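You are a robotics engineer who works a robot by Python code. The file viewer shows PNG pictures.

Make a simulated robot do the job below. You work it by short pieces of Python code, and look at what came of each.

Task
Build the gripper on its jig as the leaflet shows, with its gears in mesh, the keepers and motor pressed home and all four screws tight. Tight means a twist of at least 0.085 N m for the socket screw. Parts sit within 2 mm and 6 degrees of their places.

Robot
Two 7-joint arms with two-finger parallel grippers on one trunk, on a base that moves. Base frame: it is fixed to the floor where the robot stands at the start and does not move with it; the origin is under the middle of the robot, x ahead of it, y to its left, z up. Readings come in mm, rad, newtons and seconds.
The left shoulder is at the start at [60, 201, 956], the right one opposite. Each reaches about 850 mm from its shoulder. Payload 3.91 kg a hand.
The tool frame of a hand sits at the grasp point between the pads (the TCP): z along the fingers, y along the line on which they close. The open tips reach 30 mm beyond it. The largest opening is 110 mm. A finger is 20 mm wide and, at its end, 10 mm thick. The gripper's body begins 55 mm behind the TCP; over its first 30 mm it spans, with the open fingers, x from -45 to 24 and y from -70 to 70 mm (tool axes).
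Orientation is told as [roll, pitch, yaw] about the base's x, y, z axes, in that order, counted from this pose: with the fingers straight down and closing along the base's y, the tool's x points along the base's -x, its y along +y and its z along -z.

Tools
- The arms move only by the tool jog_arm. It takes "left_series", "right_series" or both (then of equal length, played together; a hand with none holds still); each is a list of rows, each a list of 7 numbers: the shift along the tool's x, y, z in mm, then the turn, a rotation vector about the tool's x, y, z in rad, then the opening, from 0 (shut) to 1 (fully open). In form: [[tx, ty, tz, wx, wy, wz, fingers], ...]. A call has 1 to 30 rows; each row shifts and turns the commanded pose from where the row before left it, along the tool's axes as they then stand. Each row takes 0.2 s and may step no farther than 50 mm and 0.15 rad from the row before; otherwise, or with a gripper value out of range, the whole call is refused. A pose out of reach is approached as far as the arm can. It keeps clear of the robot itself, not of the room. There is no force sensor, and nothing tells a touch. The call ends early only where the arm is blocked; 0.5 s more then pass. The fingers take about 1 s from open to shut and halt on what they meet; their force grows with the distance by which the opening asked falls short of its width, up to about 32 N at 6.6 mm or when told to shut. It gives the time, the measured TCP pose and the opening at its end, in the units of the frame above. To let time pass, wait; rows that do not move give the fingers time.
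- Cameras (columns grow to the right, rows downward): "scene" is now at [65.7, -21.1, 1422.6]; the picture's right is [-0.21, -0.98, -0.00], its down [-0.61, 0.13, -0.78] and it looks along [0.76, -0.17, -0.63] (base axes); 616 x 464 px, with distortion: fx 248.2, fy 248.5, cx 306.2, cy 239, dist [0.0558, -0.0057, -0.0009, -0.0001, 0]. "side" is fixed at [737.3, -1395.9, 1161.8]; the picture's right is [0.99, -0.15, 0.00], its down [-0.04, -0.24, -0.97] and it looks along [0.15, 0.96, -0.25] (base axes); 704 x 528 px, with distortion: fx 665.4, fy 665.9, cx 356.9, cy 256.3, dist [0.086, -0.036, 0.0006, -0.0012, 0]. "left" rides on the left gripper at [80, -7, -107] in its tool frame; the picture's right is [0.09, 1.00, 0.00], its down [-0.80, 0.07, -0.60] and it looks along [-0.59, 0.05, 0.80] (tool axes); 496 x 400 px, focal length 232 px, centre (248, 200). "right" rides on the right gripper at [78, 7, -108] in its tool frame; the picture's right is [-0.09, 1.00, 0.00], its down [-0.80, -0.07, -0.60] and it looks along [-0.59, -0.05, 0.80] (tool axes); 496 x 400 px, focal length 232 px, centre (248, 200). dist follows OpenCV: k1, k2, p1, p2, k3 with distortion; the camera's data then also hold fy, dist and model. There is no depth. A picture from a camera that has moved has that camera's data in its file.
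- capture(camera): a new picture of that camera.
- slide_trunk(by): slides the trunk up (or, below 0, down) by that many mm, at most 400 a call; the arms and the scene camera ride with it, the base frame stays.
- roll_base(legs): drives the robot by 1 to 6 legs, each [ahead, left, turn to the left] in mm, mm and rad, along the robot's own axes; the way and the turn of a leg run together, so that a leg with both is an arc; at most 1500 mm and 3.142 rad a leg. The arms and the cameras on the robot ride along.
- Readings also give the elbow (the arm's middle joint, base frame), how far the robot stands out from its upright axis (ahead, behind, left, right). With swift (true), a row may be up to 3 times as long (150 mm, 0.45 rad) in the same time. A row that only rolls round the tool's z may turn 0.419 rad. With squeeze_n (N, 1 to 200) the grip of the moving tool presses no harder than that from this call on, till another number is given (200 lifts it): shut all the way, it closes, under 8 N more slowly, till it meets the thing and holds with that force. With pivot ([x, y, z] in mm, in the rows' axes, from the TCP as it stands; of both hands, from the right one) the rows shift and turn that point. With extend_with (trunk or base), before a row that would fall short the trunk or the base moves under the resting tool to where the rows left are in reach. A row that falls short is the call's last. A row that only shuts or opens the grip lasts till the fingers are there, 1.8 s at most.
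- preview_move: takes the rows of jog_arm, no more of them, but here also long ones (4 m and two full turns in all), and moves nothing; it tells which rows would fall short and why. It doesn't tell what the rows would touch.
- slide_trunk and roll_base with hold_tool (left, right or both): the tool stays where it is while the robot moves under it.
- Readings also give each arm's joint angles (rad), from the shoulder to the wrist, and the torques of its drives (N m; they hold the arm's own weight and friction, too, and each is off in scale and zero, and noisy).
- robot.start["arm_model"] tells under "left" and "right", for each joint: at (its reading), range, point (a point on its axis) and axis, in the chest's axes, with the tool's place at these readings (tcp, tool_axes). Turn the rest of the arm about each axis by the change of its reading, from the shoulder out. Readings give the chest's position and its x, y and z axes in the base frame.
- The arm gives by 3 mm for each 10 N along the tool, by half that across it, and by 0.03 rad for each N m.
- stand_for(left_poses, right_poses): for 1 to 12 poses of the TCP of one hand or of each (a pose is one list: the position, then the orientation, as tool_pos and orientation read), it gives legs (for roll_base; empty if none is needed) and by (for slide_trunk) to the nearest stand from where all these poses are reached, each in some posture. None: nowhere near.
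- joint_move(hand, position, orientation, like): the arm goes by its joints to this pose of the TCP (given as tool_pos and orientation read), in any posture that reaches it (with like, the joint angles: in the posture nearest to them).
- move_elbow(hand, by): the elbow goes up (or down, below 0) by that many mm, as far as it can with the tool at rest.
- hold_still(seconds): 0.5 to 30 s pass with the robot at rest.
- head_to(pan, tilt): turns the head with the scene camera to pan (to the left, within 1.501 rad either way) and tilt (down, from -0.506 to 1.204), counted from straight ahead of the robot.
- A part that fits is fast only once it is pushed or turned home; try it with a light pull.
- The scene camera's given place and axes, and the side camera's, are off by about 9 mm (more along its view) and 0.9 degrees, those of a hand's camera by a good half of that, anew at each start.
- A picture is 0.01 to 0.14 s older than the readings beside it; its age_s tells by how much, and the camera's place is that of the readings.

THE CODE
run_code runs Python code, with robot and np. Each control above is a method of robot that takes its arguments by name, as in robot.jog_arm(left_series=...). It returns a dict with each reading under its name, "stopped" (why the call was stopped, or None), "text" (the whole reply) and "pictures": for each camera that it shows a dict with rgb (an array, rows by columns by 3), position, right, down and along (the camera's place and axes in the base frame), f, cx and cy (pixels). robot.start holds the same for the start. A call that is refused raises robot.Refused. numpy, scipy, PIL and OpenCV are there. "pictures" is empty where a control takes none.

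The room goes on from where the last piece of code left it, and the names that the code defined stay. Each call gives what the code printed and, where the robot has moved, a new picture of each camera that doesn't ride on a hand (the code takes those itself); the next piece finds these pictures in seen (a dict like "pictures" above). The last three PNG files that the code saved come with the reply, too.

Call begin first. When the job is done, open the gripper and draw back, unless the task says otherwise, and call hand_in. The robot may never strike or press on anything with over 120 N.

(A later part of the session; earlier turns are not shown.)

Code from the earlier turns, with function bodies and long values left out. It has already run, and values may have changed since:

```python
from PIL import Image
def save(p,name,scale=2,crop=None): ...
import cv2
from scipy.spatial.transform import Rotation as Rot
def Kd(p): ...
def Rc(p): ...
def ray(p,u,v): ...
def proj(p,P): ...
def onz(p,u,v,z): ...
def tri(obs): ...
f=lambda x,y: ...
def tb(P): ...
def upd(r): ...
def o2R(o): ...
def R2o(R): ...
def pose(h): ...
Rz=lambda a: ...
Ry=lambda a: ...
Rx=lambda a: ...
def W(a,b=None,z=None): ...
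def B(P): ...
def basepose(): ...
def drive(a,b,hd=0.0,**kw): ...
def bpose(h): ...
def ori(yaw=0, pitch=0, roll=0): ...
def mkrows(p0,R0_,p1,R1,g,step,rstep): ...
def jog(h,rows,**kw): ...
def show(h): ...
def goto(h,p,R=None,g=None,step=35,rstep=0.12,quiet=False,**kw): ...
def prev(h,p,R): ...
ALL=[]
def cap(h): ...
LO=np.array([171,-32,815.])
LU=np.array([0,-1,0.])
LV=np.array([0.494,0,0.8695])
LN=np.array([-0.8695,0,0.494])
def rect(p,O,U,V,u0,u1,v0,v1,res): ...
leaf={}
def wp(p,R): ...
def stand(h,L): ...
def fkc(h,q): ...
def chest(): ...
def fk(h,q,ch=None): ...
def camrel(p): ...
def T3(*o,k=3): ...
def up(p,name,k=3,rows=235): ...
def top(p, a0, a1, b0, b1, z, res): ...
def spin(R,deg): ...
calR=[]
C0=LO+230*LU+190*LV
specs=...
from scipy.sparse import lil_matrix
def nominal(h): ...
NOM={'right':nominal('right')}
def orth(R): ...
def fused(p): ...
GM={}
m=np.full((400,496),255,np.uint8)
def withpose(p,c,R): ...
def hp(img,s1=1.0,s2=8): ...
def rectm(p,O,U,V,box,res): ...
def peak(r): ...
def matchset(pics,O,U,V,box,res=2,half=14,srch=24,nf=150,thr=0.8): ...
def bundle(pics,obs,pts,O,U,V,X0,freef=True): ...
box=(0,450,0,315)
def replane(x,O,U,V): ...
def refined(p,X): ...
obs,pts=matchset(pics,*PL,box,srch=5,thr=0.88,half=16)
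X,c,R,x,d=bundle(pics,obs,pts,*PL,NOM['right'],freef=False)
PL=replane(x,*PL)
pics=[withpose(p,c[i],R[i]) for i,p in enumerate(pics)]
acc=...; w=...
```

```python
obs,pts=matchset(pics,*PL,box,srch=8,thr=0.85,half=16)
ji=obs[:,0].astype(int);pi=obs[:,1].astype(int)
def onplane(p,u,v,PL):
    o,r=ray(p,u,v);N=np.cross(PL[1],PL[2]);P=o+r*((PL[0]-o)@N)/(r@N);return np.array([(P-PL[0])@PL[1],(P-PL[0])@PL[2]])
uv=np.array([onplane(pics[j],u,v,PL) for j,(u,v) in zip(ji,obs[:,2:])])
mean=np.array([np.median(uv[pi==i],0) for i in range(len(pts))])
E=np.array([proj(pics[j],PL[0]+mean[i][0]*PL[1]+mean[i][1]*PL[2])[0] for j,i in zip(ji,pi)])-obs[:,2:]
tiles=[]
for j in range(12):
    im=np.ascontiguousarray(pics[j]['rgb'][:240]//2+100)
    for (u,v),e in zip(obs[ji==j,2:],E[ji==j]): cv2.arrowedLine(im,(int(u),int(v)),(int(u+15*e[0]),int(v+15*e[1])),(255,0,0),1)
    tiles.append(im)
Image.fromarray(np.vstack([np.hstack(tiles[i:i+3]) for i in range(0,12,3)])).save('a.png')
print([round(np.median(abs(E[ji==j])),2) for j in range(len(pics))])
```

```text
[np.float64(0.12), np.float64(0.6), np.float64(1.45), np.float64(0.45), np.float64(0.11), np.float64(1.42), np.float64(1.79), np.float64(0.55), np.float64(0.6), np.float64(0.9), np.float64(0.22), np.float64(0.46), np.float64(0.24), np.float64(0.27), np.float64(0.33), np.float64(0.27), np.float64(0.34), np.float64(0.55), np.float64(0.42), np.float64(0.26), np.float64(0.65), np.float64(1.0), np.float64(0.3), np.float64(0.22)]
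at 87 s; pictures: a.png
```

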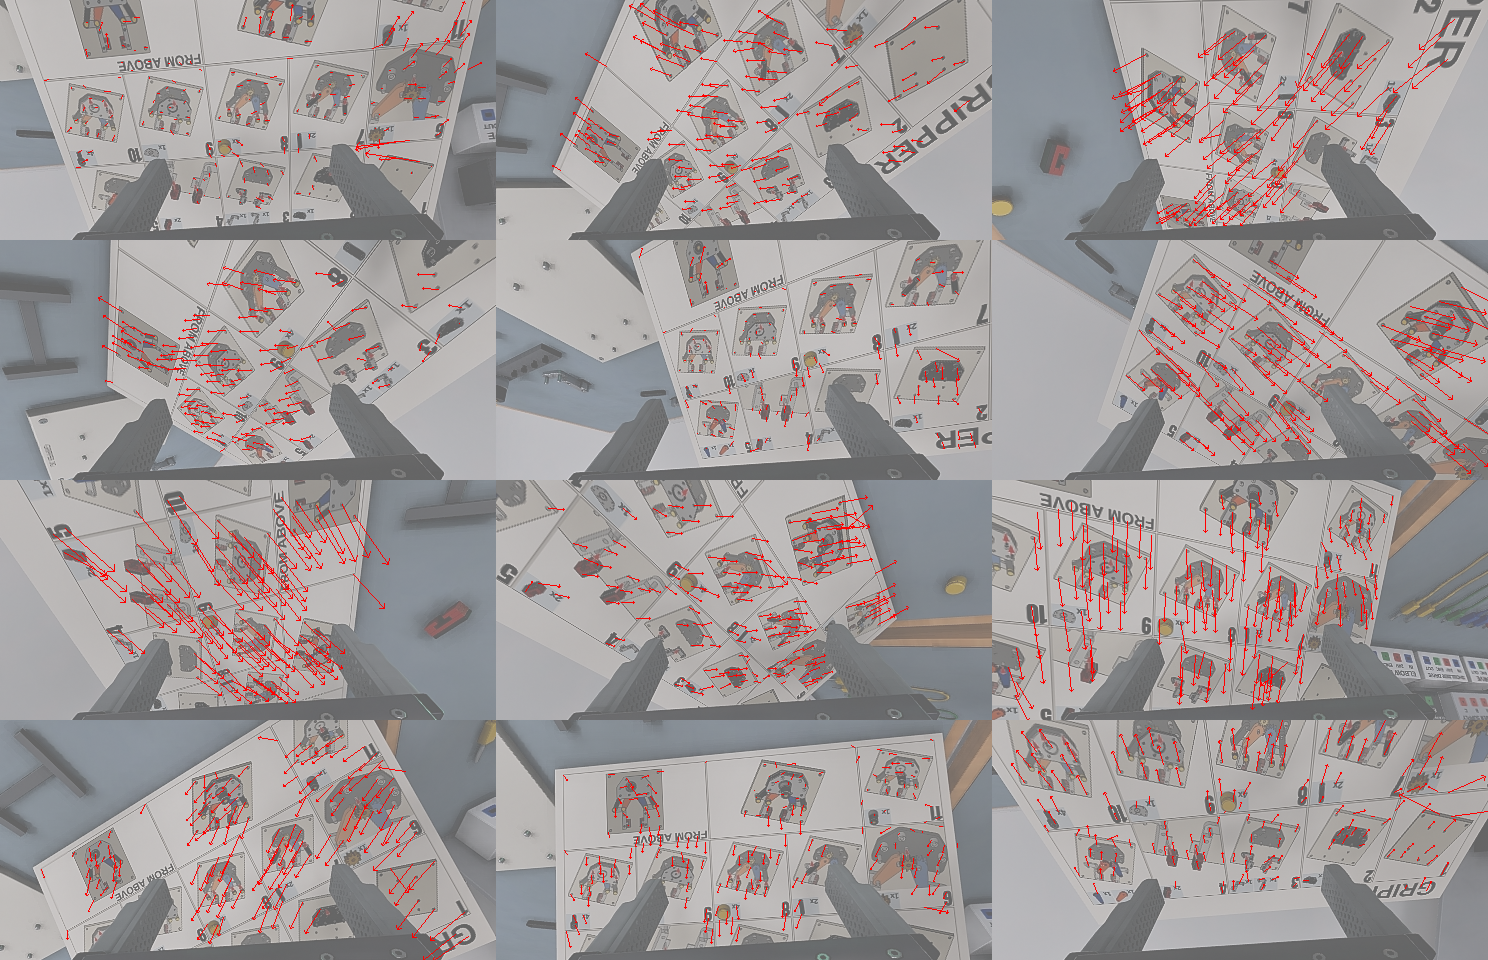

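```python
import inspect
from scipy.optimize._numdiff import approx_derivative,group_columns
import scipy.sparse as sp
def bundle(pics,obs,pts,O,U,V,X0,freef=True):
    n=len(pics);m=len(pts);TP=[fused(p) for p in pics]
    tp=np.array([t[0] for t in TP]);tR=np.array([t[1] for t in TP]);ji=obs[:,0].astype(int);pi=obs[:,1].astype(int)
    N=np.cross(U,V);no=len(obs)
    def un(x):
        Xt=X0[0]+x[:3];XR=Rot.from_rotvec(x[3:6]).as_matrix()@X0[1]
        d=x[11:11+6*n].reshape(n,6);Rt=Rot.from_rotvec(d[:,3:]).as_matrix()@tR
        c=tp+d[:,:3]+Rt@Xt;R=Rt@XR
        uv=pts+x[11+6*n:].reshape(m,2)
        P=O+uv[:,:1]*U+uv[:,1:]*V+(x[6]+x[7]*(uv[:,:1]-200)/200+x[8]*(uv[:,1:]-150)/150)*N
        return Xt,XR,c,R,P,d
    def res(x):
        Xt,XR,c,R,P,d=un(x)
        Y=np.einsum('ni,nij->nj',P[pi]-c[ji],R[ji]);xy=Y[:,:2]/Y[:,2:]
        xy=xy*(1+x[10]*(xy**2).sum(1,keepdims=True))
        e=(xy*(232.1+x[9])+[248,200]-obs[:,2:])/0.15
        return np.r_[e.ravel(),(d/[.45,.45,.45,.001,.001,.001]).ravel(),x[9]/(3 if freef else 1e-3),x[10]/(0.02 if freef else 1e-6)]
    S=lil_matrix((2*no+6*n+2,11+6*n+2*m),dtype=int)
    for k,(j,i) in enumerate(zip(ji,pi)):
        S[2*k:2*k+2,:11]=1;S[2*k:2*k+2,11+6*j:17+6*j]=1;S[2*k:2*k+2,11+6*n+2*i:13+6*n+2*i]=1
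    for k in range(6*n): S[2*no+k,11+k]=1
    S[-2,9]=1;S[-1,10]=1
    gr=group_columns(S);x=np.zeros(S.shape[1])
    for it in range(12):
        J=approx_derivative(res,x,sparsity=(S,gr),method='2-point',abs_step=1e-6);r=res(x)
        w=np.ones(len(r));e2=(r[:2*no].reshape(-1,2)**2).sum(1)
        if it>0: w[:2*no]=np.repeat(1/(1+e2/6),2)
        Wm=sp.diags(w);A=(J.T@Wm@J).toarray();x=x-np.linalg.solve(A+1e-6*np.eye(len(x)),J.T@(w*r))
    r=res(x);Xt,XR,c,R,P,d=un(x)
    print('n',no,'med px',np.median(np.abs(r[:2*no]))*.15,'x',x[:3],x[3:6]*1000,'plane',x[6:9],'f,k',x[9:11],'sd',np.sqrt(np.diag(np.linalg.inv(A))[:11]))
    print('pose resid',d[:,:3].std(0),d[:,3:].std(0)*1000)
    return (Xt,XR),c,R,x,d
for it in range(2):
    X,c,R,x,d=bundle(pics,obs,pts,*PL,NOM['right']);PL=replane(x,*PL)
    pics=[withpose(p,c[i],R[i]) for i,p in enumerate(pics)]
    obs,pts=matchset(pics,*PL,box,srch=5,thr=0.88,half=16)
X,c,R,x,d=bundle(pics,obs,pts,*PL,NOM['right'],freef=False);PL=replane(x,*PL);print(PL)
print(np.c_[d[:,:3],d[:,3:]*1000])
pics=[withpose(p,c[i],R[i]) for i,p in enumerate(pics)];leafpics=pics
acc=0;w=0
for p in pics:
    I,M=rectm(p,*PL,(-10,460,-10,325),3.3);k=M[...,None]/np.linalg.norm(p['position']-PL[0]-200*PL[1]-150*PL[2])**2;acc=acc+I*k;w=w+k
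Image.fromarray(np.clip(acc/(w+1e-12)*1.3,0,255).astype(np.uint8)).save('a.png')
```

```text
n 2556 med px 0.034445671390002985 x [-2.168 -0.861 -6.162] [-1.469 -2.853 -1.729] plane [ 1.957 -0.474  0.388] f,k [ 0.426 -0.   ] sd [0.217 0.2   0.45  0.    0.    0.001 0.47  0.095 0.07  0.1   0.   ]
pose resid [0.387 0.405 0.345] [0.687 0.746 0.689]
n 2323 med px 0.03163681805909846 x [-2.191 -0.849 -6.173] [-1.46  -2.797 -1.619] plane [ 0.008  0.038 -0.002] f,k [ 0.41 -0.  ] sd [0.217 0.2   0.45  0.    0.    0.001 0.47  0.096 0.071 0.101 0.   ]
pose resid [0.384 0.412 0.346] [0.679 0.725 0.699]
n 2314 med px 0.03300842251532288 x [-2.5   -0.902 -6.029] [-1.605 -2.304 -1.73 ] plane [ 0.031 -0.038 -0.012] f,k [ 0. -0.] sd [0.206 0.2   0.447 0.    0.    0.001 0.471 0.096 0.071 0.001 0.   ]
pose resid [0.388 0.422 0.341] [0.703 0.7   0.628]
(array([165.509, -31.97 , 818.15 ]), array([-0.009, -1.   ,  0.005]), array([ 0.501, -0.   ,  0.866]))
[[ 0.3    0.328 -0.484  0.491 -0.007  0.742]
 [-0.381 -0.388 -0.552  0.698 -0.633  1.135]
 [-0.053  0.675 -0.025 -0.842 -0.573 -0.226]
 [ 0.148  0.034 -0.284 -0.249 -1.482  0.516]
 [ 0.052 -0.533  0.042  1.007  0.44  -1.066]
 [ 0.566  0.006 -0.005 -0.345 -0.698 -0.008]
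 [ 0.279 -0.378 -0.579  1.373  0.468  0.27 ]
 [-0.702 -0.193 -0.223  0.088 -0.421  0.752]
 [ 0.533  0.321  0.589  0.74  -1.293  0.219]
 [ 0.142 -0.409  0.194 -1.054  1.475  0.022]
 [-0.684 -0.385  0.113 -0.599  0.611 -0.055]
 [-0.765  0.762 -0.045 -0.083 -0.573  0.033]
 [ 0.075 -0.579  0.084  1.17  -0.696 -0.75 ]
 [ 0.113  0.175 -0.102  0.304  0.245 -0.076]
 [ 0.757 -0.328  0.559  0.207 -0.244 -0.098]
 [-0.11  -0.589 -0.268  0.14   0.478  0.189]
 [ 0.02   0.45  -0.605 -0.658  1.294 -0.932]
 [ 0.316 -0.485  0.014  0.152  0.163  0.729]
 [-0.068 -0.103  0.101 -0.304  0.341 -1.688]
 [-0.07   0.095  0.322 -1.031  0.24   0.346]
 [-0.578  0.641  0.146 -0.56   0.131  0.21 ]
 [ 0.223  0.117  0.651  0.788  0.286 -0.222]
 [-0.021  0.167  0.173 -0.515  0.028 -0.149]
 [-0.092  0.599  0.185 -0.996  0.631  0.631]]
at 87 s; pictures: a.png
```

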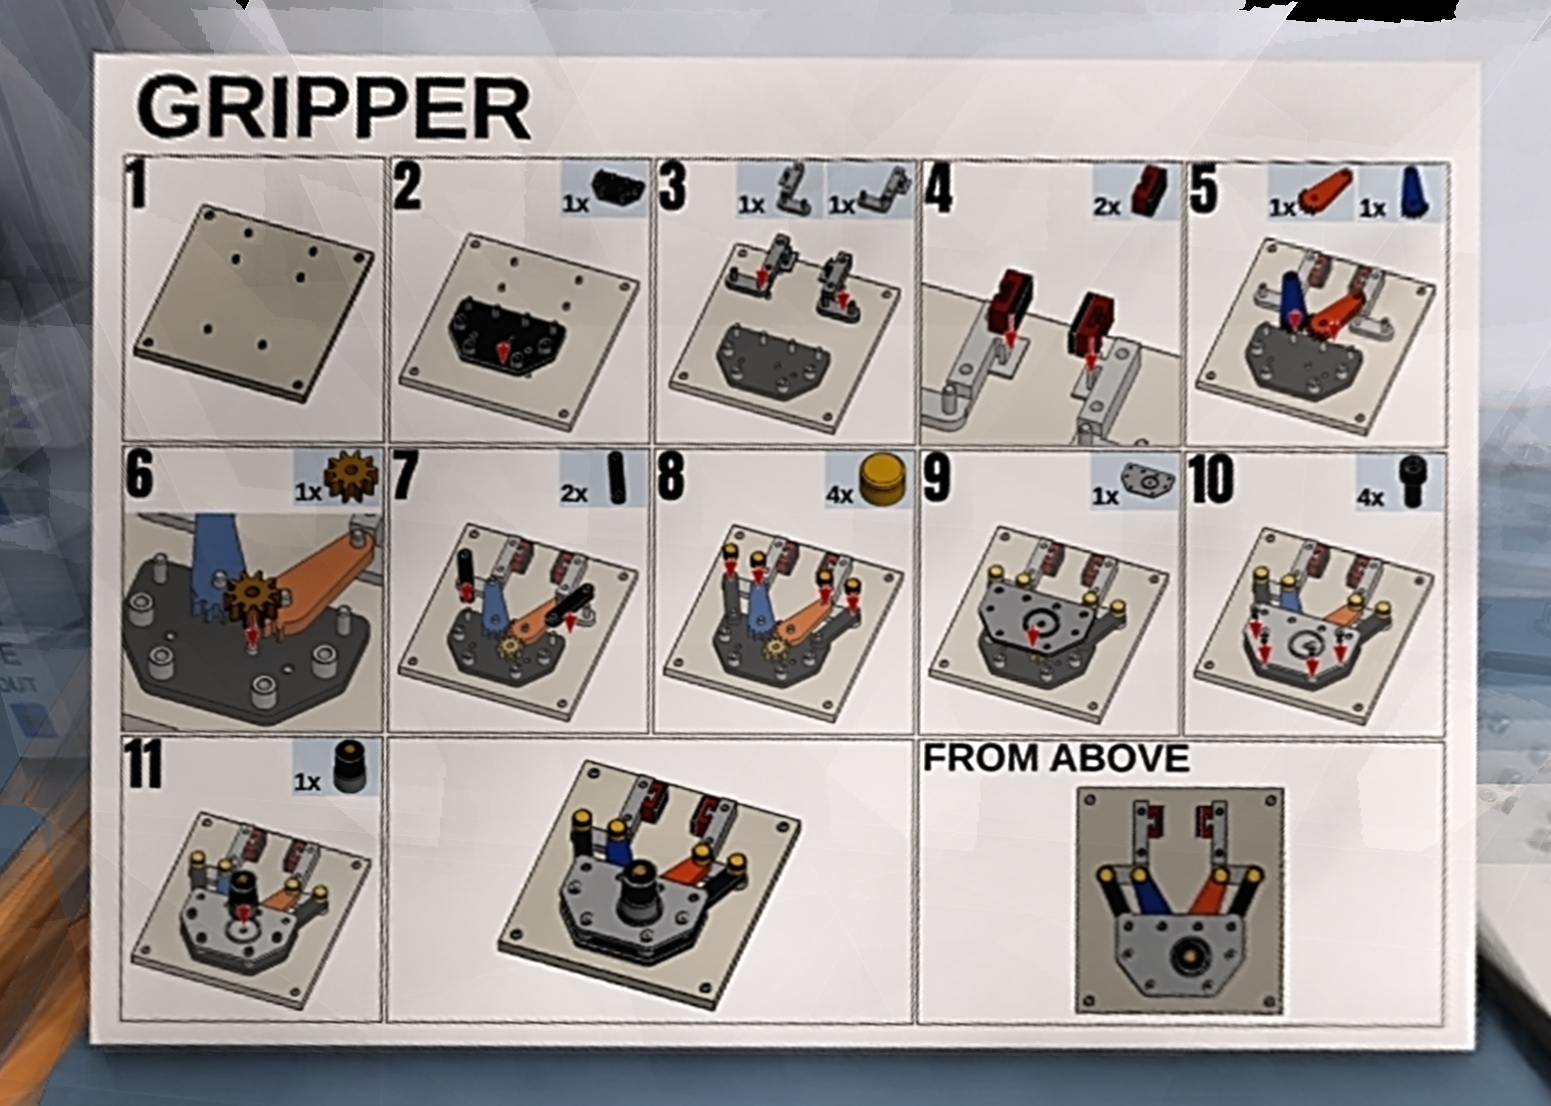

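```python
for off in (0,-0.5):
    o2=obs.copy();o2[:,2:]-=off
    Xx,c,R,x,d=bundle(pics,o2,pts,*PL,NOM['right'],freef=True)
obsR,ptsR,PLR=obs.copy(),pts.copy(),PL
goto('right',[60,-330,1080],ori(0,30))
goto('right',[0,-400,1080],ori(0,0))
show('left')
goto('left',[20,105,1100],ori(0,0))
drive(-370,-430,0)
show('left')
```

```text
n 2314 med px 0.03110903094793116 x [-2.182 -0.851 -6.173] [-1.464 -2.795 -1.632] plane [-0.036  0.031  0.016] f,k [ 0.421 -0.   ] sd [0.217 0.2   0.45  0.    0.    0.001 0.47  0.096 0.071 0.102 0.   ]
pose resid [0.383 0.411 0.346] [0.675 0.73  0.693]
n 2314 med px 0.025802918658015987 x [-2.367 -1.312 -5.588] [-1.583 -0.947 -1.191] plane [-0.254 -0.174  0.046] f,k [ 0.046 -0.   ] sd [0.217 0.2   0.451 0.    0.    0.001 0.471 0.096 0.071 0.101 0.   ]
pose resid [0.385 0.399 0.336] [0.604 0.499 0.625]
right p [  60.16 -329.95 1081.  ] yaw,pitch,roll [-0.11 30.14 -0.11] w 110.1 q [-0.688, -0.098, -0.44, 1.963, -0.618, 0.888, 0.454]
right p [  -1.44 -398.55 1079.7 ] yaw,pitch,roll [0.11 0.23 0.06] w 110.1 q [-0.579, -0.024, -0.571, 1.735, -0.365, 1.433, 0.058]
left p [  88.08  134.88 1139.  ] yaw,pitch,roll [ 0.   -0.06 -0.11] w 110.0 q [-0.183, 0.271, 0.044, 1.304, -0.354, 1.644, 0.213]
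left p [  17.86  104.84 1100.3 ] yaw,pitch,roll [ 0.   -0.06 -0.11] w 110.0 q [-0.234, 0.098, 0.075, 1.662, -0.34, 1.499, 0.353]
base [-370.497 -429.264   -0.004]
left p [  13.41 -224.92 1100.2 ] yaw,pitch,roll [-0.06 -0.06 -0.11] w 110.0 q [-0.234, 0.096, 0.073, 1.662, -0.34, 1.499, 0.353]
at 94 s; pictures: scene, side
```

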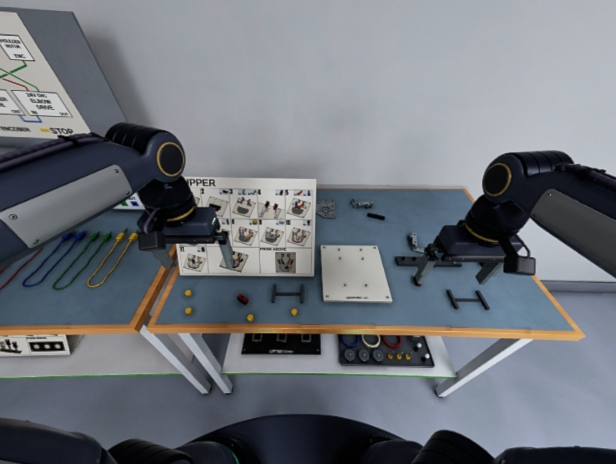

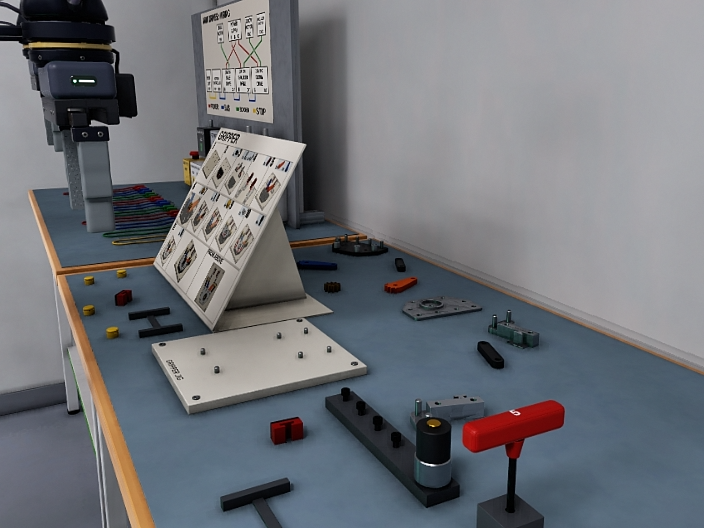

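```python
o2=obsR.copy();o2[:,2:]+=0.5
XR_,c,R,x,d=bundle(leafpics,o2,ptsR,*PLR,NOM['right'],freef=False);PLR=replane(x,*PLR)
leafpics=[dict(withpose(p,c[i],R[i]),cx=247.5,cy=199.5) for i,p in enumerate(leafpics)]
HE={'right':XR_};print(HE,PLR)
calL=[]
for yw,pt,sp_,d,du,dv in specs:
    R=spin(ori(-yw,pt),-sp_); P=C0-du*LU+dv*LV+d*LN
    goto('left',P,R,quiet=True); calL.append(cap('left'))
show('left')
goto('left',[60,-250,1080],ori(0,30))
Image.fromarray(np.vstack([np.hstack([p['rgb'][:240] for p in calL[i:i+3]]) for i in range(0,12,3)])).save('a.png')
save(calL[11],'b.png',3,(0,100,496,260))
```

```text
n 2314 med px 0.025837571168992213 x [-2.41  -1.323 -5.585] [-1.62  -0.832 -1.215] plane [-0.249 -0.18   0.048] f,k [ 0. -0.] sd [0.206 0.2   0.448 0.    0.    0.001 0.471 0.095 0.07  0.001 0.   ]
pose resid [0.386 0.401 0.336] [0.601 0.476 0.623]
{'right': (array([  75.496,    5.884, -113.723]), array([[-0.086, -0.801, -0.593],
       [ 0.996, -0.07 , -0.05 ],
       [-0.002, -0.595,  0.804]]))} (array([165.61 , -31.971, 818.091]), array([-0.008, -1.   ,  0.005]), array([ 0.5  , -0.   ,  0.866]))
left p [ 168.39 -241.02 1057.7 ] yaw,pitch,roll [-0.23 65.32  0.17] w 110.0 q [-0.585, 0.22, -0.431, 2.11, -2.407, 0.387, 2.278]
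left p [  60.4  -250.55 1079.5 ] yaw,pitch,roll [-0.06 29.74 -0.06] w 110.0 q [-0.836, -0.007, -0.456, 1.948, -0.634, 0.901, 0.614]
at 117 s; pictures: scene, side, a.png, b.png
```

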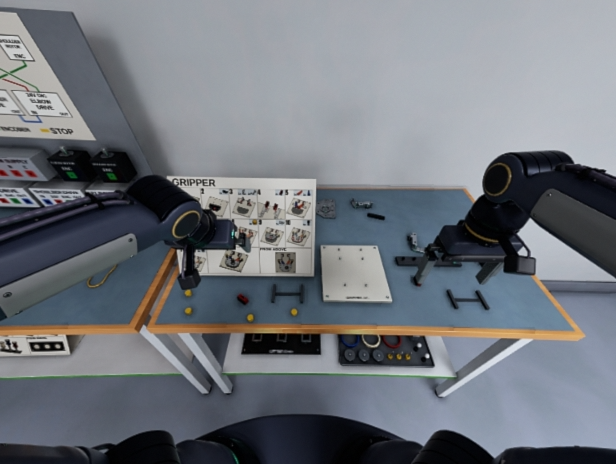

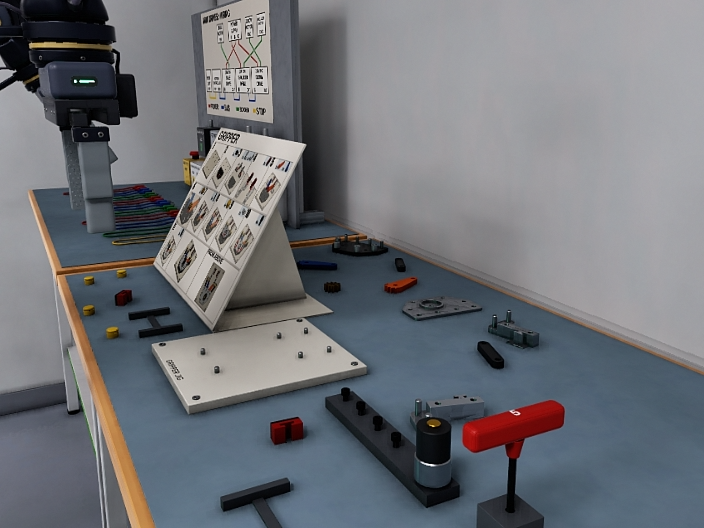

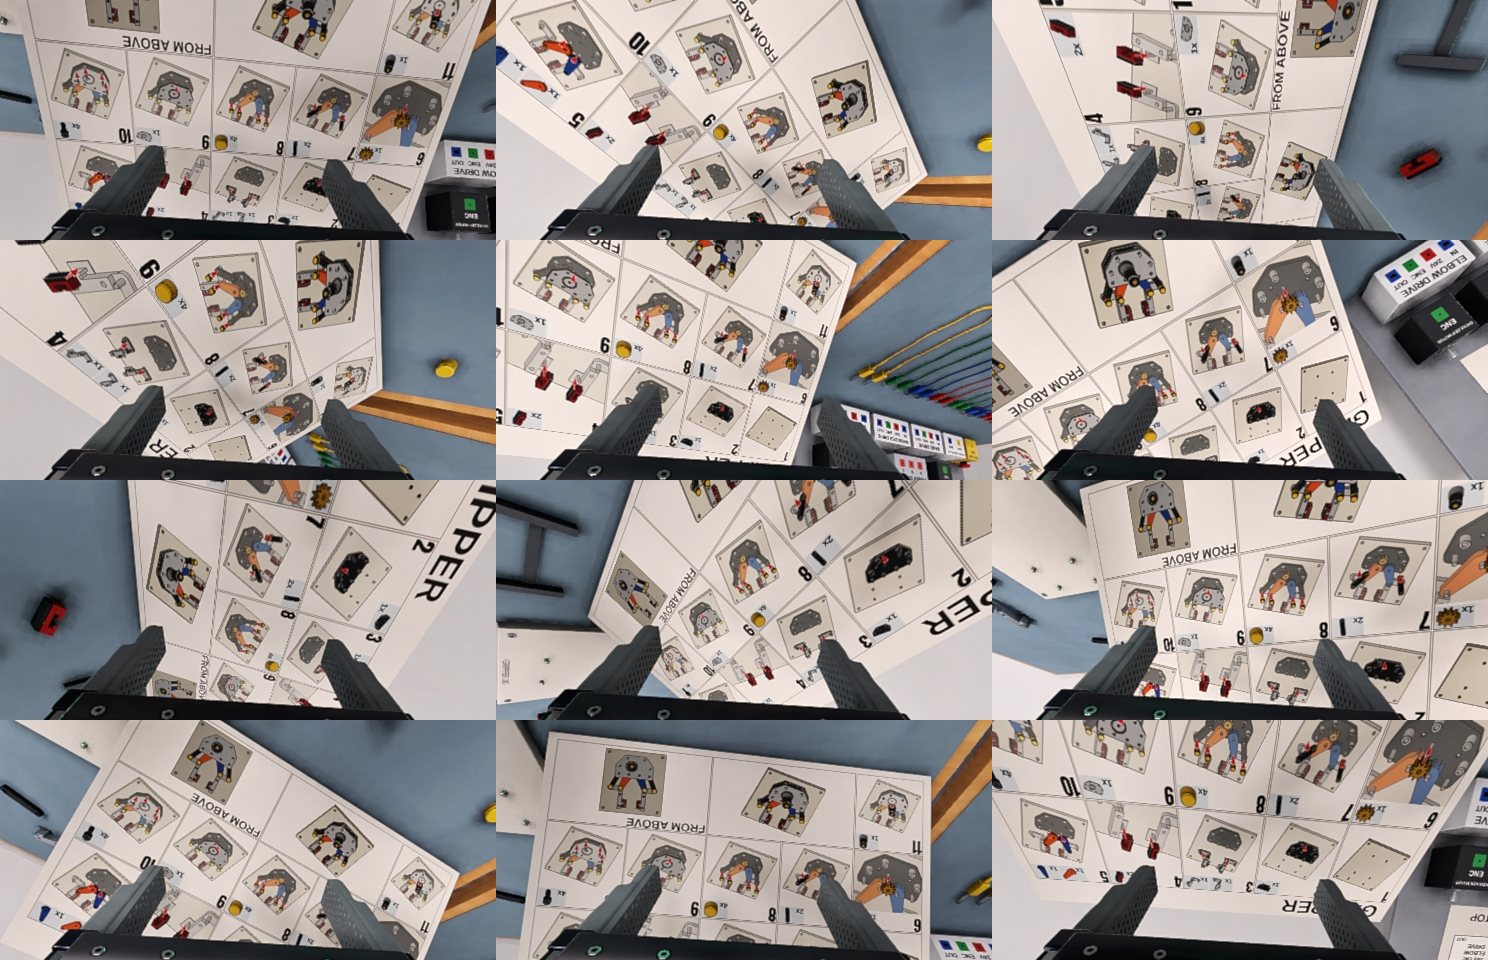

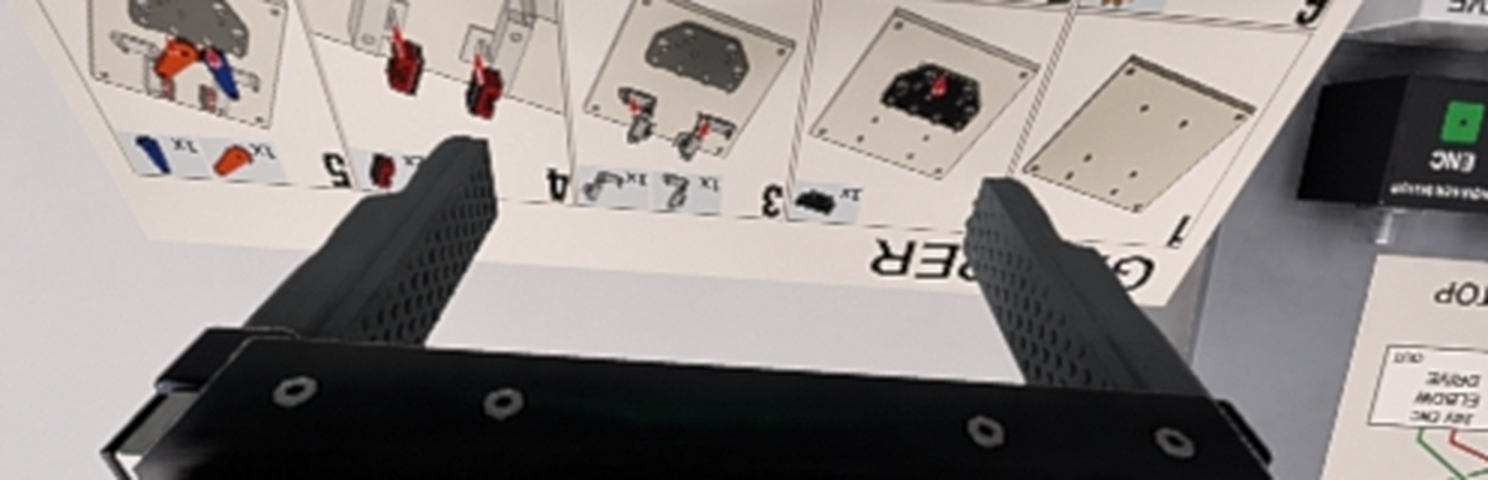

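```python
NOM['left']=nominal('left');print(NOM['left'])
m=np.full((400,496),255,np.uint8)
cv2.fillPoly(m,[np.array([[0,400],[0,260],[48,226],[65,205],[80,203],[115,162],[145,141],[167,141],[170,170],[148,211],[336,224],[317,178],[323,155],[343,155],[375,184],[408,228],[426,245],[496,260],[496,400]])],0)
GM['left']=m
picsL=[dict(refined(p,NOM['left']),cx=247.5,cy=199.5) for p in calL];PL=PLR
for srch in (24,6,5):
    obs,pts=matchset(picsL,*PL,box,srch=srch,thr=0.85,half=16);obs[:,2:]+=0.5
    X,c,R,x,d=bundle(picsL,obs,pts,*PL,NOM['left'],freef=False);PL=replane(x,*PL)
    picsL=[withpose(p,c[i],R[i]) for i,p in enumerate(picsL)]
print(X,PL);HE['left']=X
def capr(h):
    p=refined(cap(h),HE[h]);p['cx']=247.5;p['cy']=199.5;ALL[-1]=ALL[-1];return p
def toolcam(h): return dict(position=HE[h][0],right=HE[h][1][:,0],down=HE[h][1][:,1],along=HE[h][1][:,2],f=232.1,cx=247.5,cy=199.5)
def zoom(p,c,w,h=None,k=8,pts=(),lines=(),gain=1.0,gamma=1.0):
    h=h or w;x0=int(round(c[0]-w/2));y0=int(round(c[1]-h/2))
    M=np.array([[1/k,0,x0+0.5/k-0.5],[0,1/k,y0+0.5/k-0.5]])
    im=cv2.warpAffine(p['rgb'],M,(int(w*k),int(h*k)),flags=cv2.INTER_CUBIC|cv2.WARP_INVERSE_MAP)
    im=np.clip(255*(im/255*gain)**gamma,0,255).astype(np.uint8)
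    f=lambda q:((np.array(q)-[x0,y0]+0.5)*k-0.5)
    for q in pts:
        a=f(q);cv2.drawMarker(im,(int(round(a[0])),int(round(a[1]))),(0,255,0),cv2.MARKER_CROSS,9,1)
    for L in lines:
        cv2.polylines(im,[np.round(f(L)*16).astype(np.int32)],False,(0,255,0),1,cv2.LINE_AA,4)
    return im
def put(im,name): Image.fromarray(np.ascontiguousarray(im)).save(name)
rows=[]
for h,p in(('left',calL[9]),('right',calR[5])):
    tc=toolcam(h);row=[]
    for sg in(-1,1):
        L=proj(tc,[[10,sg*55,-20],[10,sg*55,30],[-10,sg*55,30],[-10,sg*55,-20]]);L2=proj(tc,[[10,sg*55,30],[10,sg*65,30],[10,sg*65,10]])
        row.append(zoom(p,proj(tc,[0,sg*58,15])[0],70,60,10,lines=[L,L2],gamma=0.7))
    rows.append(np.hstack(row))
put(np.vstack(rows),'a.png')
```

```text
(array([  80.616,   -8.163, -106.516]), array([[ 0.088, -0.801, -0.592],
       [ 0.996,  0.071,  0.052],
       [ 0.001, -0.594,  0.804]]))
n 1265 med px 0.02955569774358935 x [ -4.57    2.797 -10.336] [-1.768  8.764  1.868] plane [ 0.705 -0.251  0.03 ] f,k [ 0. -0.] sd [0.395 0.24  0.587 0.001 0.    0.001 0.866 0.143 0.094 0.001 0.   ]
pose resid [0.361 0.408 0.408] [0.707 0.495 0.524]
n 1011 med px 0.02668159795663883 x [ -4.526   2.789 -10.322] [-1.868  8.669  2.148] plane [-0.061  0.01   0.002] f,k [ 0. -0.] sd [0.396 0.241 0.587 0.001 0.    0.001 0.867 0.146 0.096 0.001 0.   ]
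pose resid [0.356 0.407 0.415] [0.694 0.405 0.538]
n 1002 med px 0.026518473896416598 x [ -4.526   2.785 -10.328] [-1.878  8.674  2.132] plane [ 0.003  0.001 -0.004] f,k [ 0. -0.] sd [0.396 0.242 0.587 0.001 0.    0.001 0.867 0.146 0.097 0.001 0.   ]
pose resid [0.355 0.406 0.415] [0.696 0.401 0.535]
(array([  76.09 ,   -5.378, -116.844]), array([[ 0.086, -0.806, -0.585],
       [ 0.996,  0.068,  0.052],
       [-0.002, -0.588,  0.809]])) (array([164.867, -31.963, 818.52 ]), array([-0.007, -1.   ,  0.004]), array([ 0.5  , -0.   ,  0.866]))
at 117 s; pictures: a.png
```

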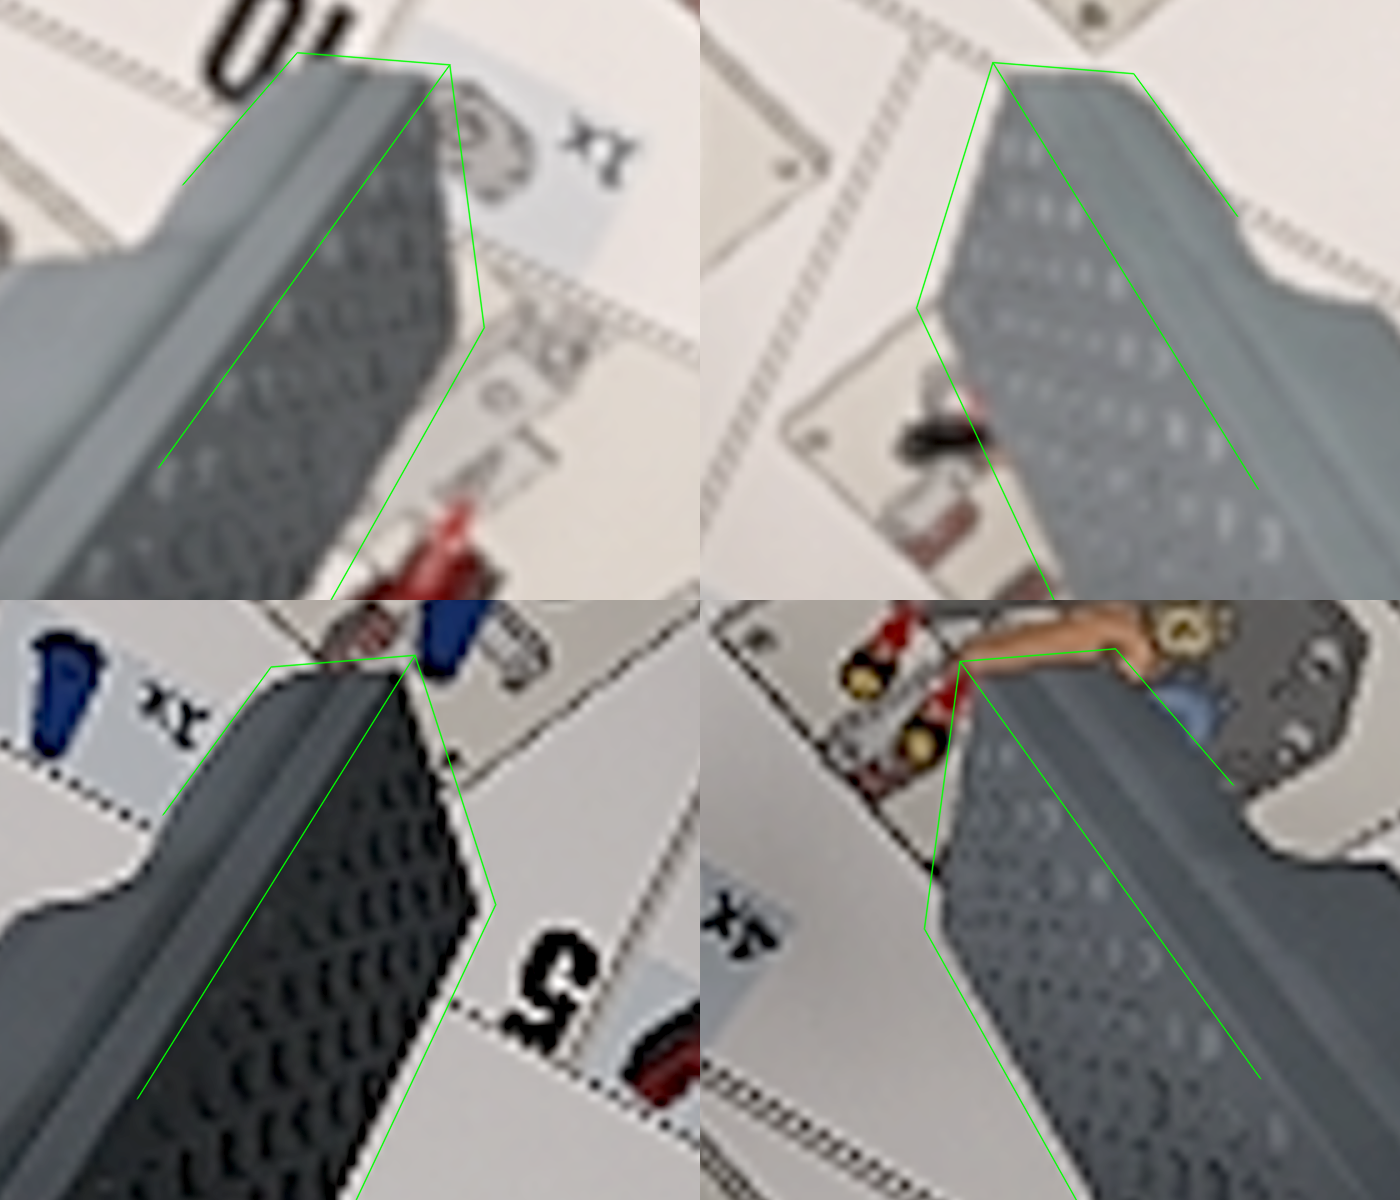

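```python
goto('left',[-20,-150,1100],ori(0,0))
drive(-330,-570,0)
show('right');show('left')
J=[]
for P,R in [([200,-900,1010],ori(0,0)),([300,-800,960],ori(0,0)),([290,-600,960],ori(0,0)),([200,-590,930],ori(0,0)),([130,-580,900],ori(0,0))]:
    goto('right',P,R); J.append(capr('right'))
up(J[0],'a.png');up(J[1],'b.png');up(J[2],'c.png')
```

```text
left p [ -19.86 -149.98 1100.  ] yaw,pitch,roll [-0.17  0.29 -0.06] w 110.0 q [-0.707, -0.072, -0.571, 1.737, -0.384, 1.513, 0.169]
base [-331.799 -572.146    0.004]
right p [  36.14 -873.52 1079.7 ] yaw,pitch,roll [ 0.23  0.34 -0.11] w 110.1 q [-0.581, -0.019, -0.571, 1.731, -0.365, 1.433, 0.061]
left p [  20.27 -292.09 1099.7 ] yaw,pitch,roll [0.17 0.23 0.06] w 110.0 q [-0.709, -0.072, -0.569, 1.737, -0.386, 1.515, 0.173]
right p [ 200.52 -899.76 1011.3 ] yaw,pitch,roll [ 0.17 -0.17 -0.06] w 110.1 q [-0.244, 0.559, -0.574, 1.25, -0.049, 1.321, -0.236]
right p [ 300.54 -800.03  959.8 ] yaw,pitch,roll [-0.46  0.11 -0.11] w 110.1 q [-0.25, 0.922, -0.492, 0.88, 0.037, 1.377, -0.056]
right p [ 288.92 -599.55  959.9 ] yaw,pitch,roll [ 0.06 -0.    0.46] w 110.1 q [-0.529, 1.086, -0.463, 0.773, 0.077, 1.428, 0.267]
right p [ 199.63 -590.58  931.6 ] yaw,pitch,roll [ 0.06 -0.   -0.23] w 110.1 q [-0.716, 0.895, -0.506, 1.299, 0.065, 1.141, 0.326]
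right p [ 129.96 -580.27  899.4 ] yaw,pitch,roll [ 0.06  0.11 -0.23] w 110.1 q [-0.831, 0.822, -0.506, 1.602, 0.054, 0.939, 0.405]
at 129 s; pictures: scene, side, a.png, b.png, c.png
```

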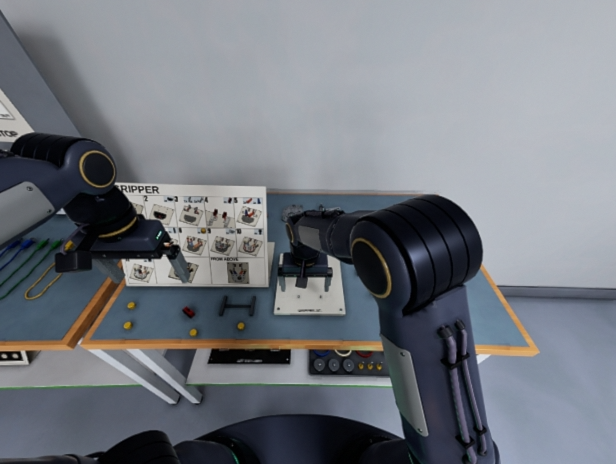

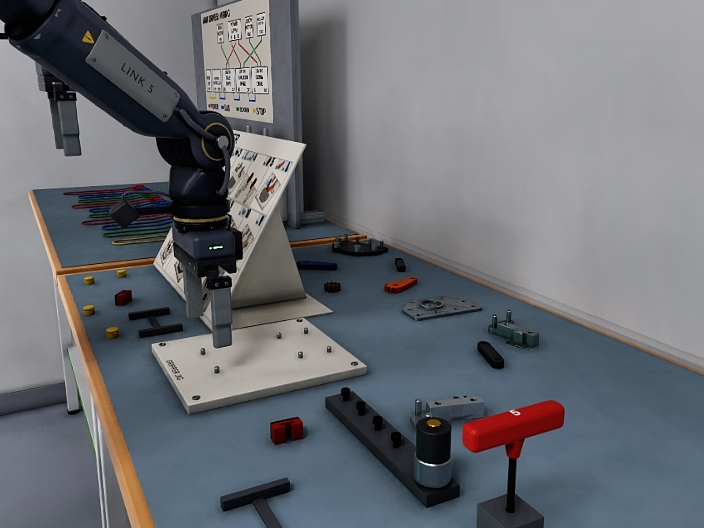

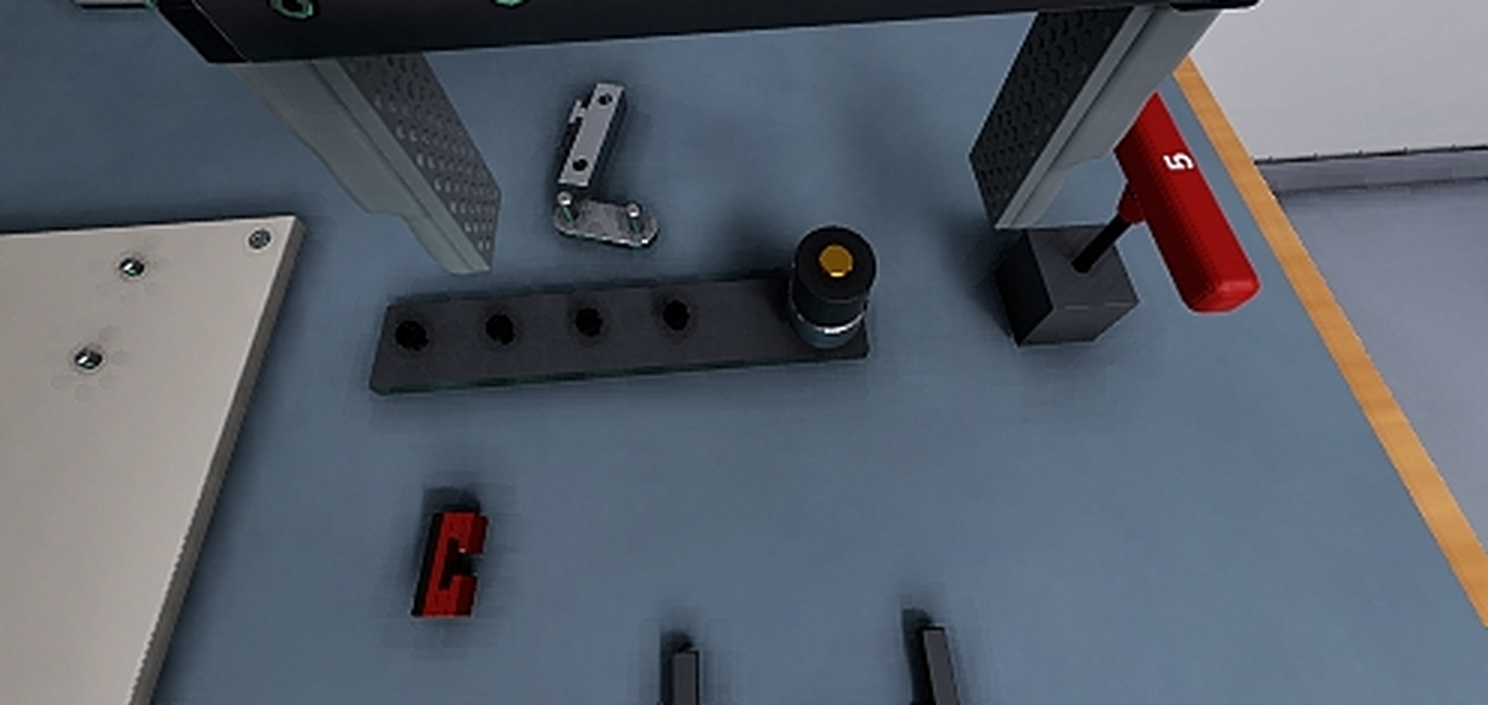

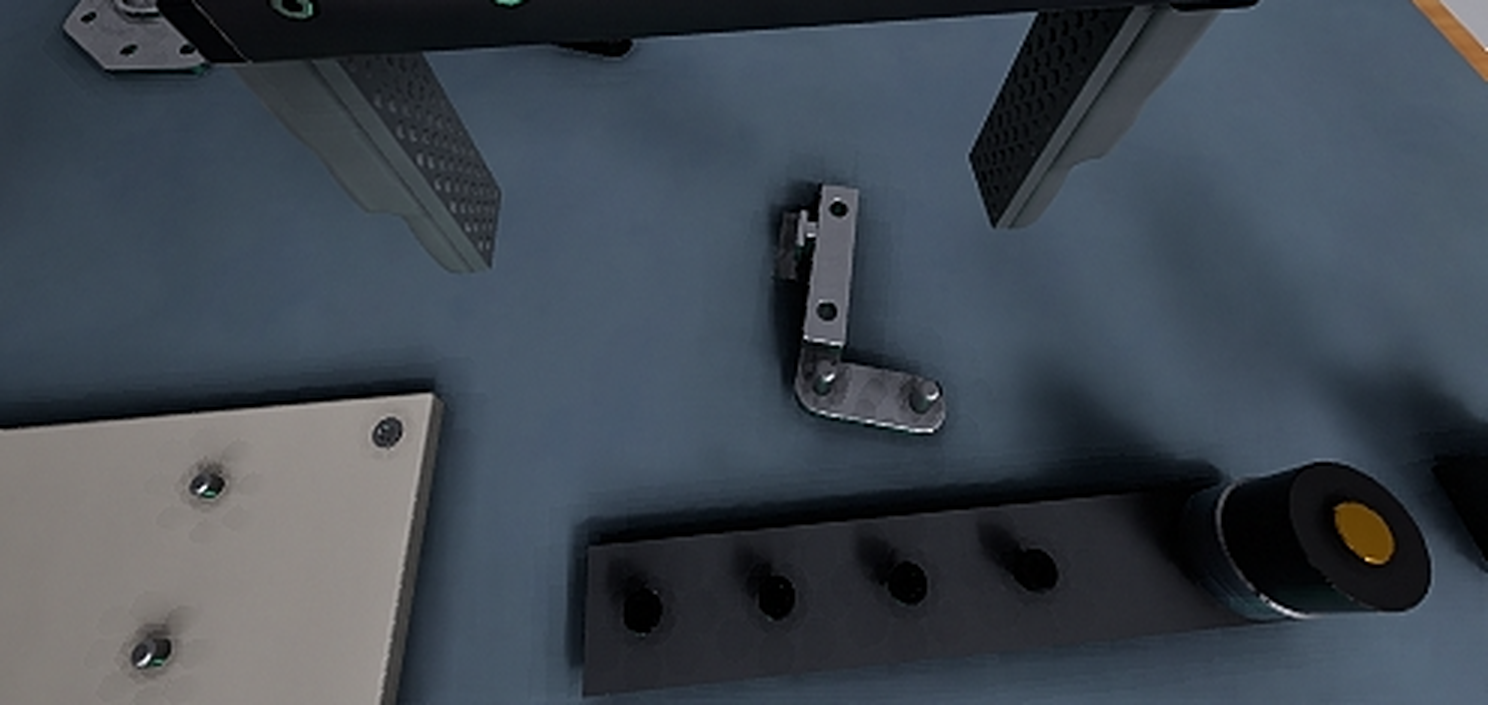

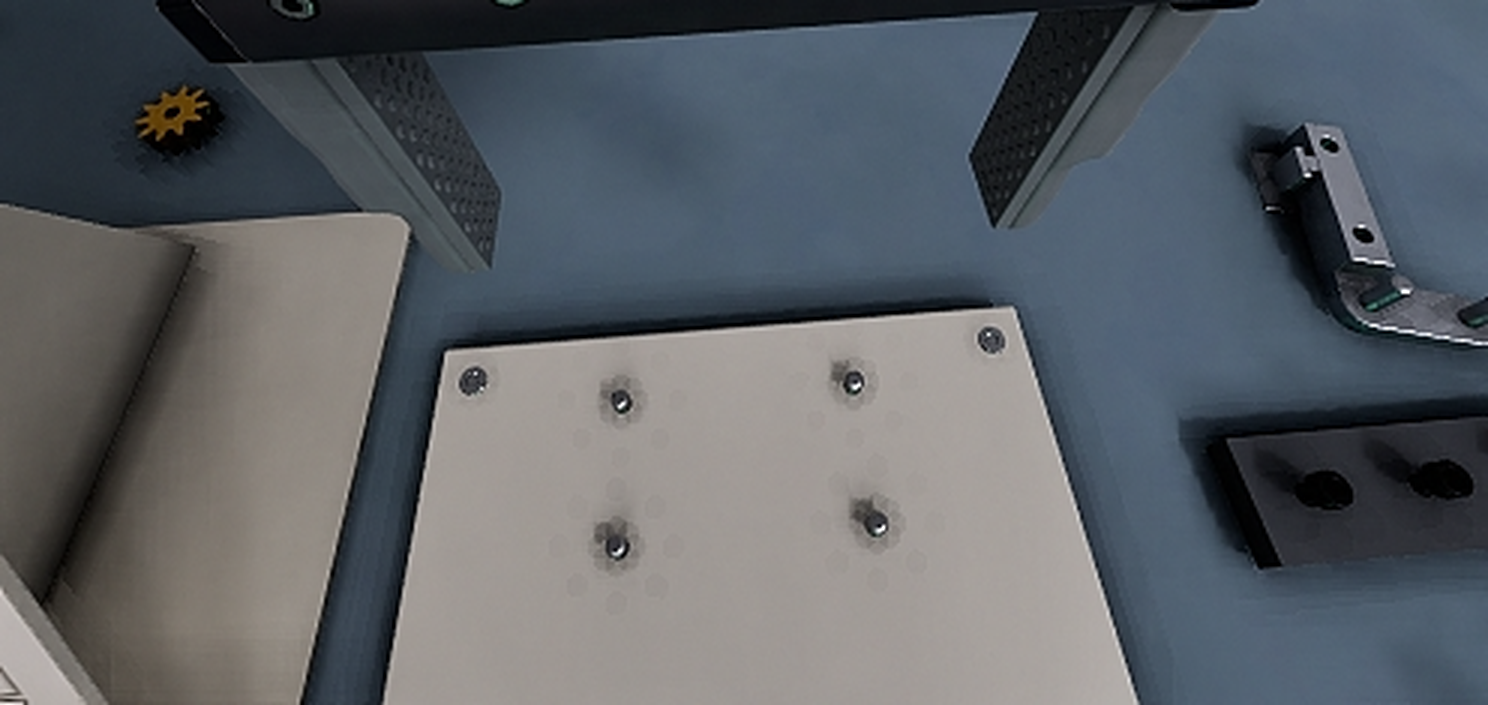

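```python
for P,R in [([130,-600,900],ori(45,0)),([160,-600,900],ori(90,0)),([230,-600,900],ori(90,0)),([270,-610,890],ori(60,0)),([260,-590,880],ori(0,0)),([150,-590,920],ori(0,0)),([130,-560,910],ori(-40,0))]:
    goto('right',P,R); J.append(capr('right'))
put(np.vstack([np.hstack([top(p,60,330,-700,-440,822,2) for p in J[i:i+3]]) for i in (2,5)]),'a.png')
put(np.vstack([np.hstack([top(p,60,330,-700,-440,822,2) for p in J[i:i+3]]) for i in (8,9)]),'b.png')
```

```text
right p [ 130.11 -600.86  900.  ] yaw,pitch,roll [45.09  0.06  0.52] w 110.1 q [-0.658, 0.745, -0.304, 1.635, -0.133, 0.935, -0.279]
right p [ 161.66 -599.63  901.2 ] yaw,pitch,roll [90.01 -0.06  0.11] w 110.1 q [-0.51, 0.789, -0.127, 1.513, -0.272, 1.002, -0.99]
right p [ 228.8  -599.54  901.1 ] yaw,pitch,roll [90.01 -0.11  0.06] w 110.1 q [-0.435, 0.935, -0.113, 1.216, -0.265, 1.129, -1.075]
right p [ 269.55 -611.14  889.1 ] yaw,pitch,roll [59.7   0.11 -0.46] w 110.1 q [-0.424, 1.045, -0.215, 1.028, -0.164, 1.182, -0.665]
right p [ 260.12 -588.6   881.2 ] yaw,pitch,roll [0.52 0.17 0.06] w 110.1 q [-0.55, 1.091, -0.412, 1.044, 0.035, 1.157, 0.307]
right p [ 149.   -590.05  918.3 ] yaw,pitch,roll [-0.06  0.06 -0.11] w 110.1 q [-0.77, 0.803, -0.469, 1.527, 0.01, 1.012, 0.405]
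right p [ 131.38 -559.7   910.9 ] yaw,pitch,roll [-40.11  -0.11  -0.11] w 110.1 q [-0.929, 0.871, -0.616, 1.548, 0.176, 0.998, 1.054]
at 140 s; pictures: scene, side, a.png, b.png
```

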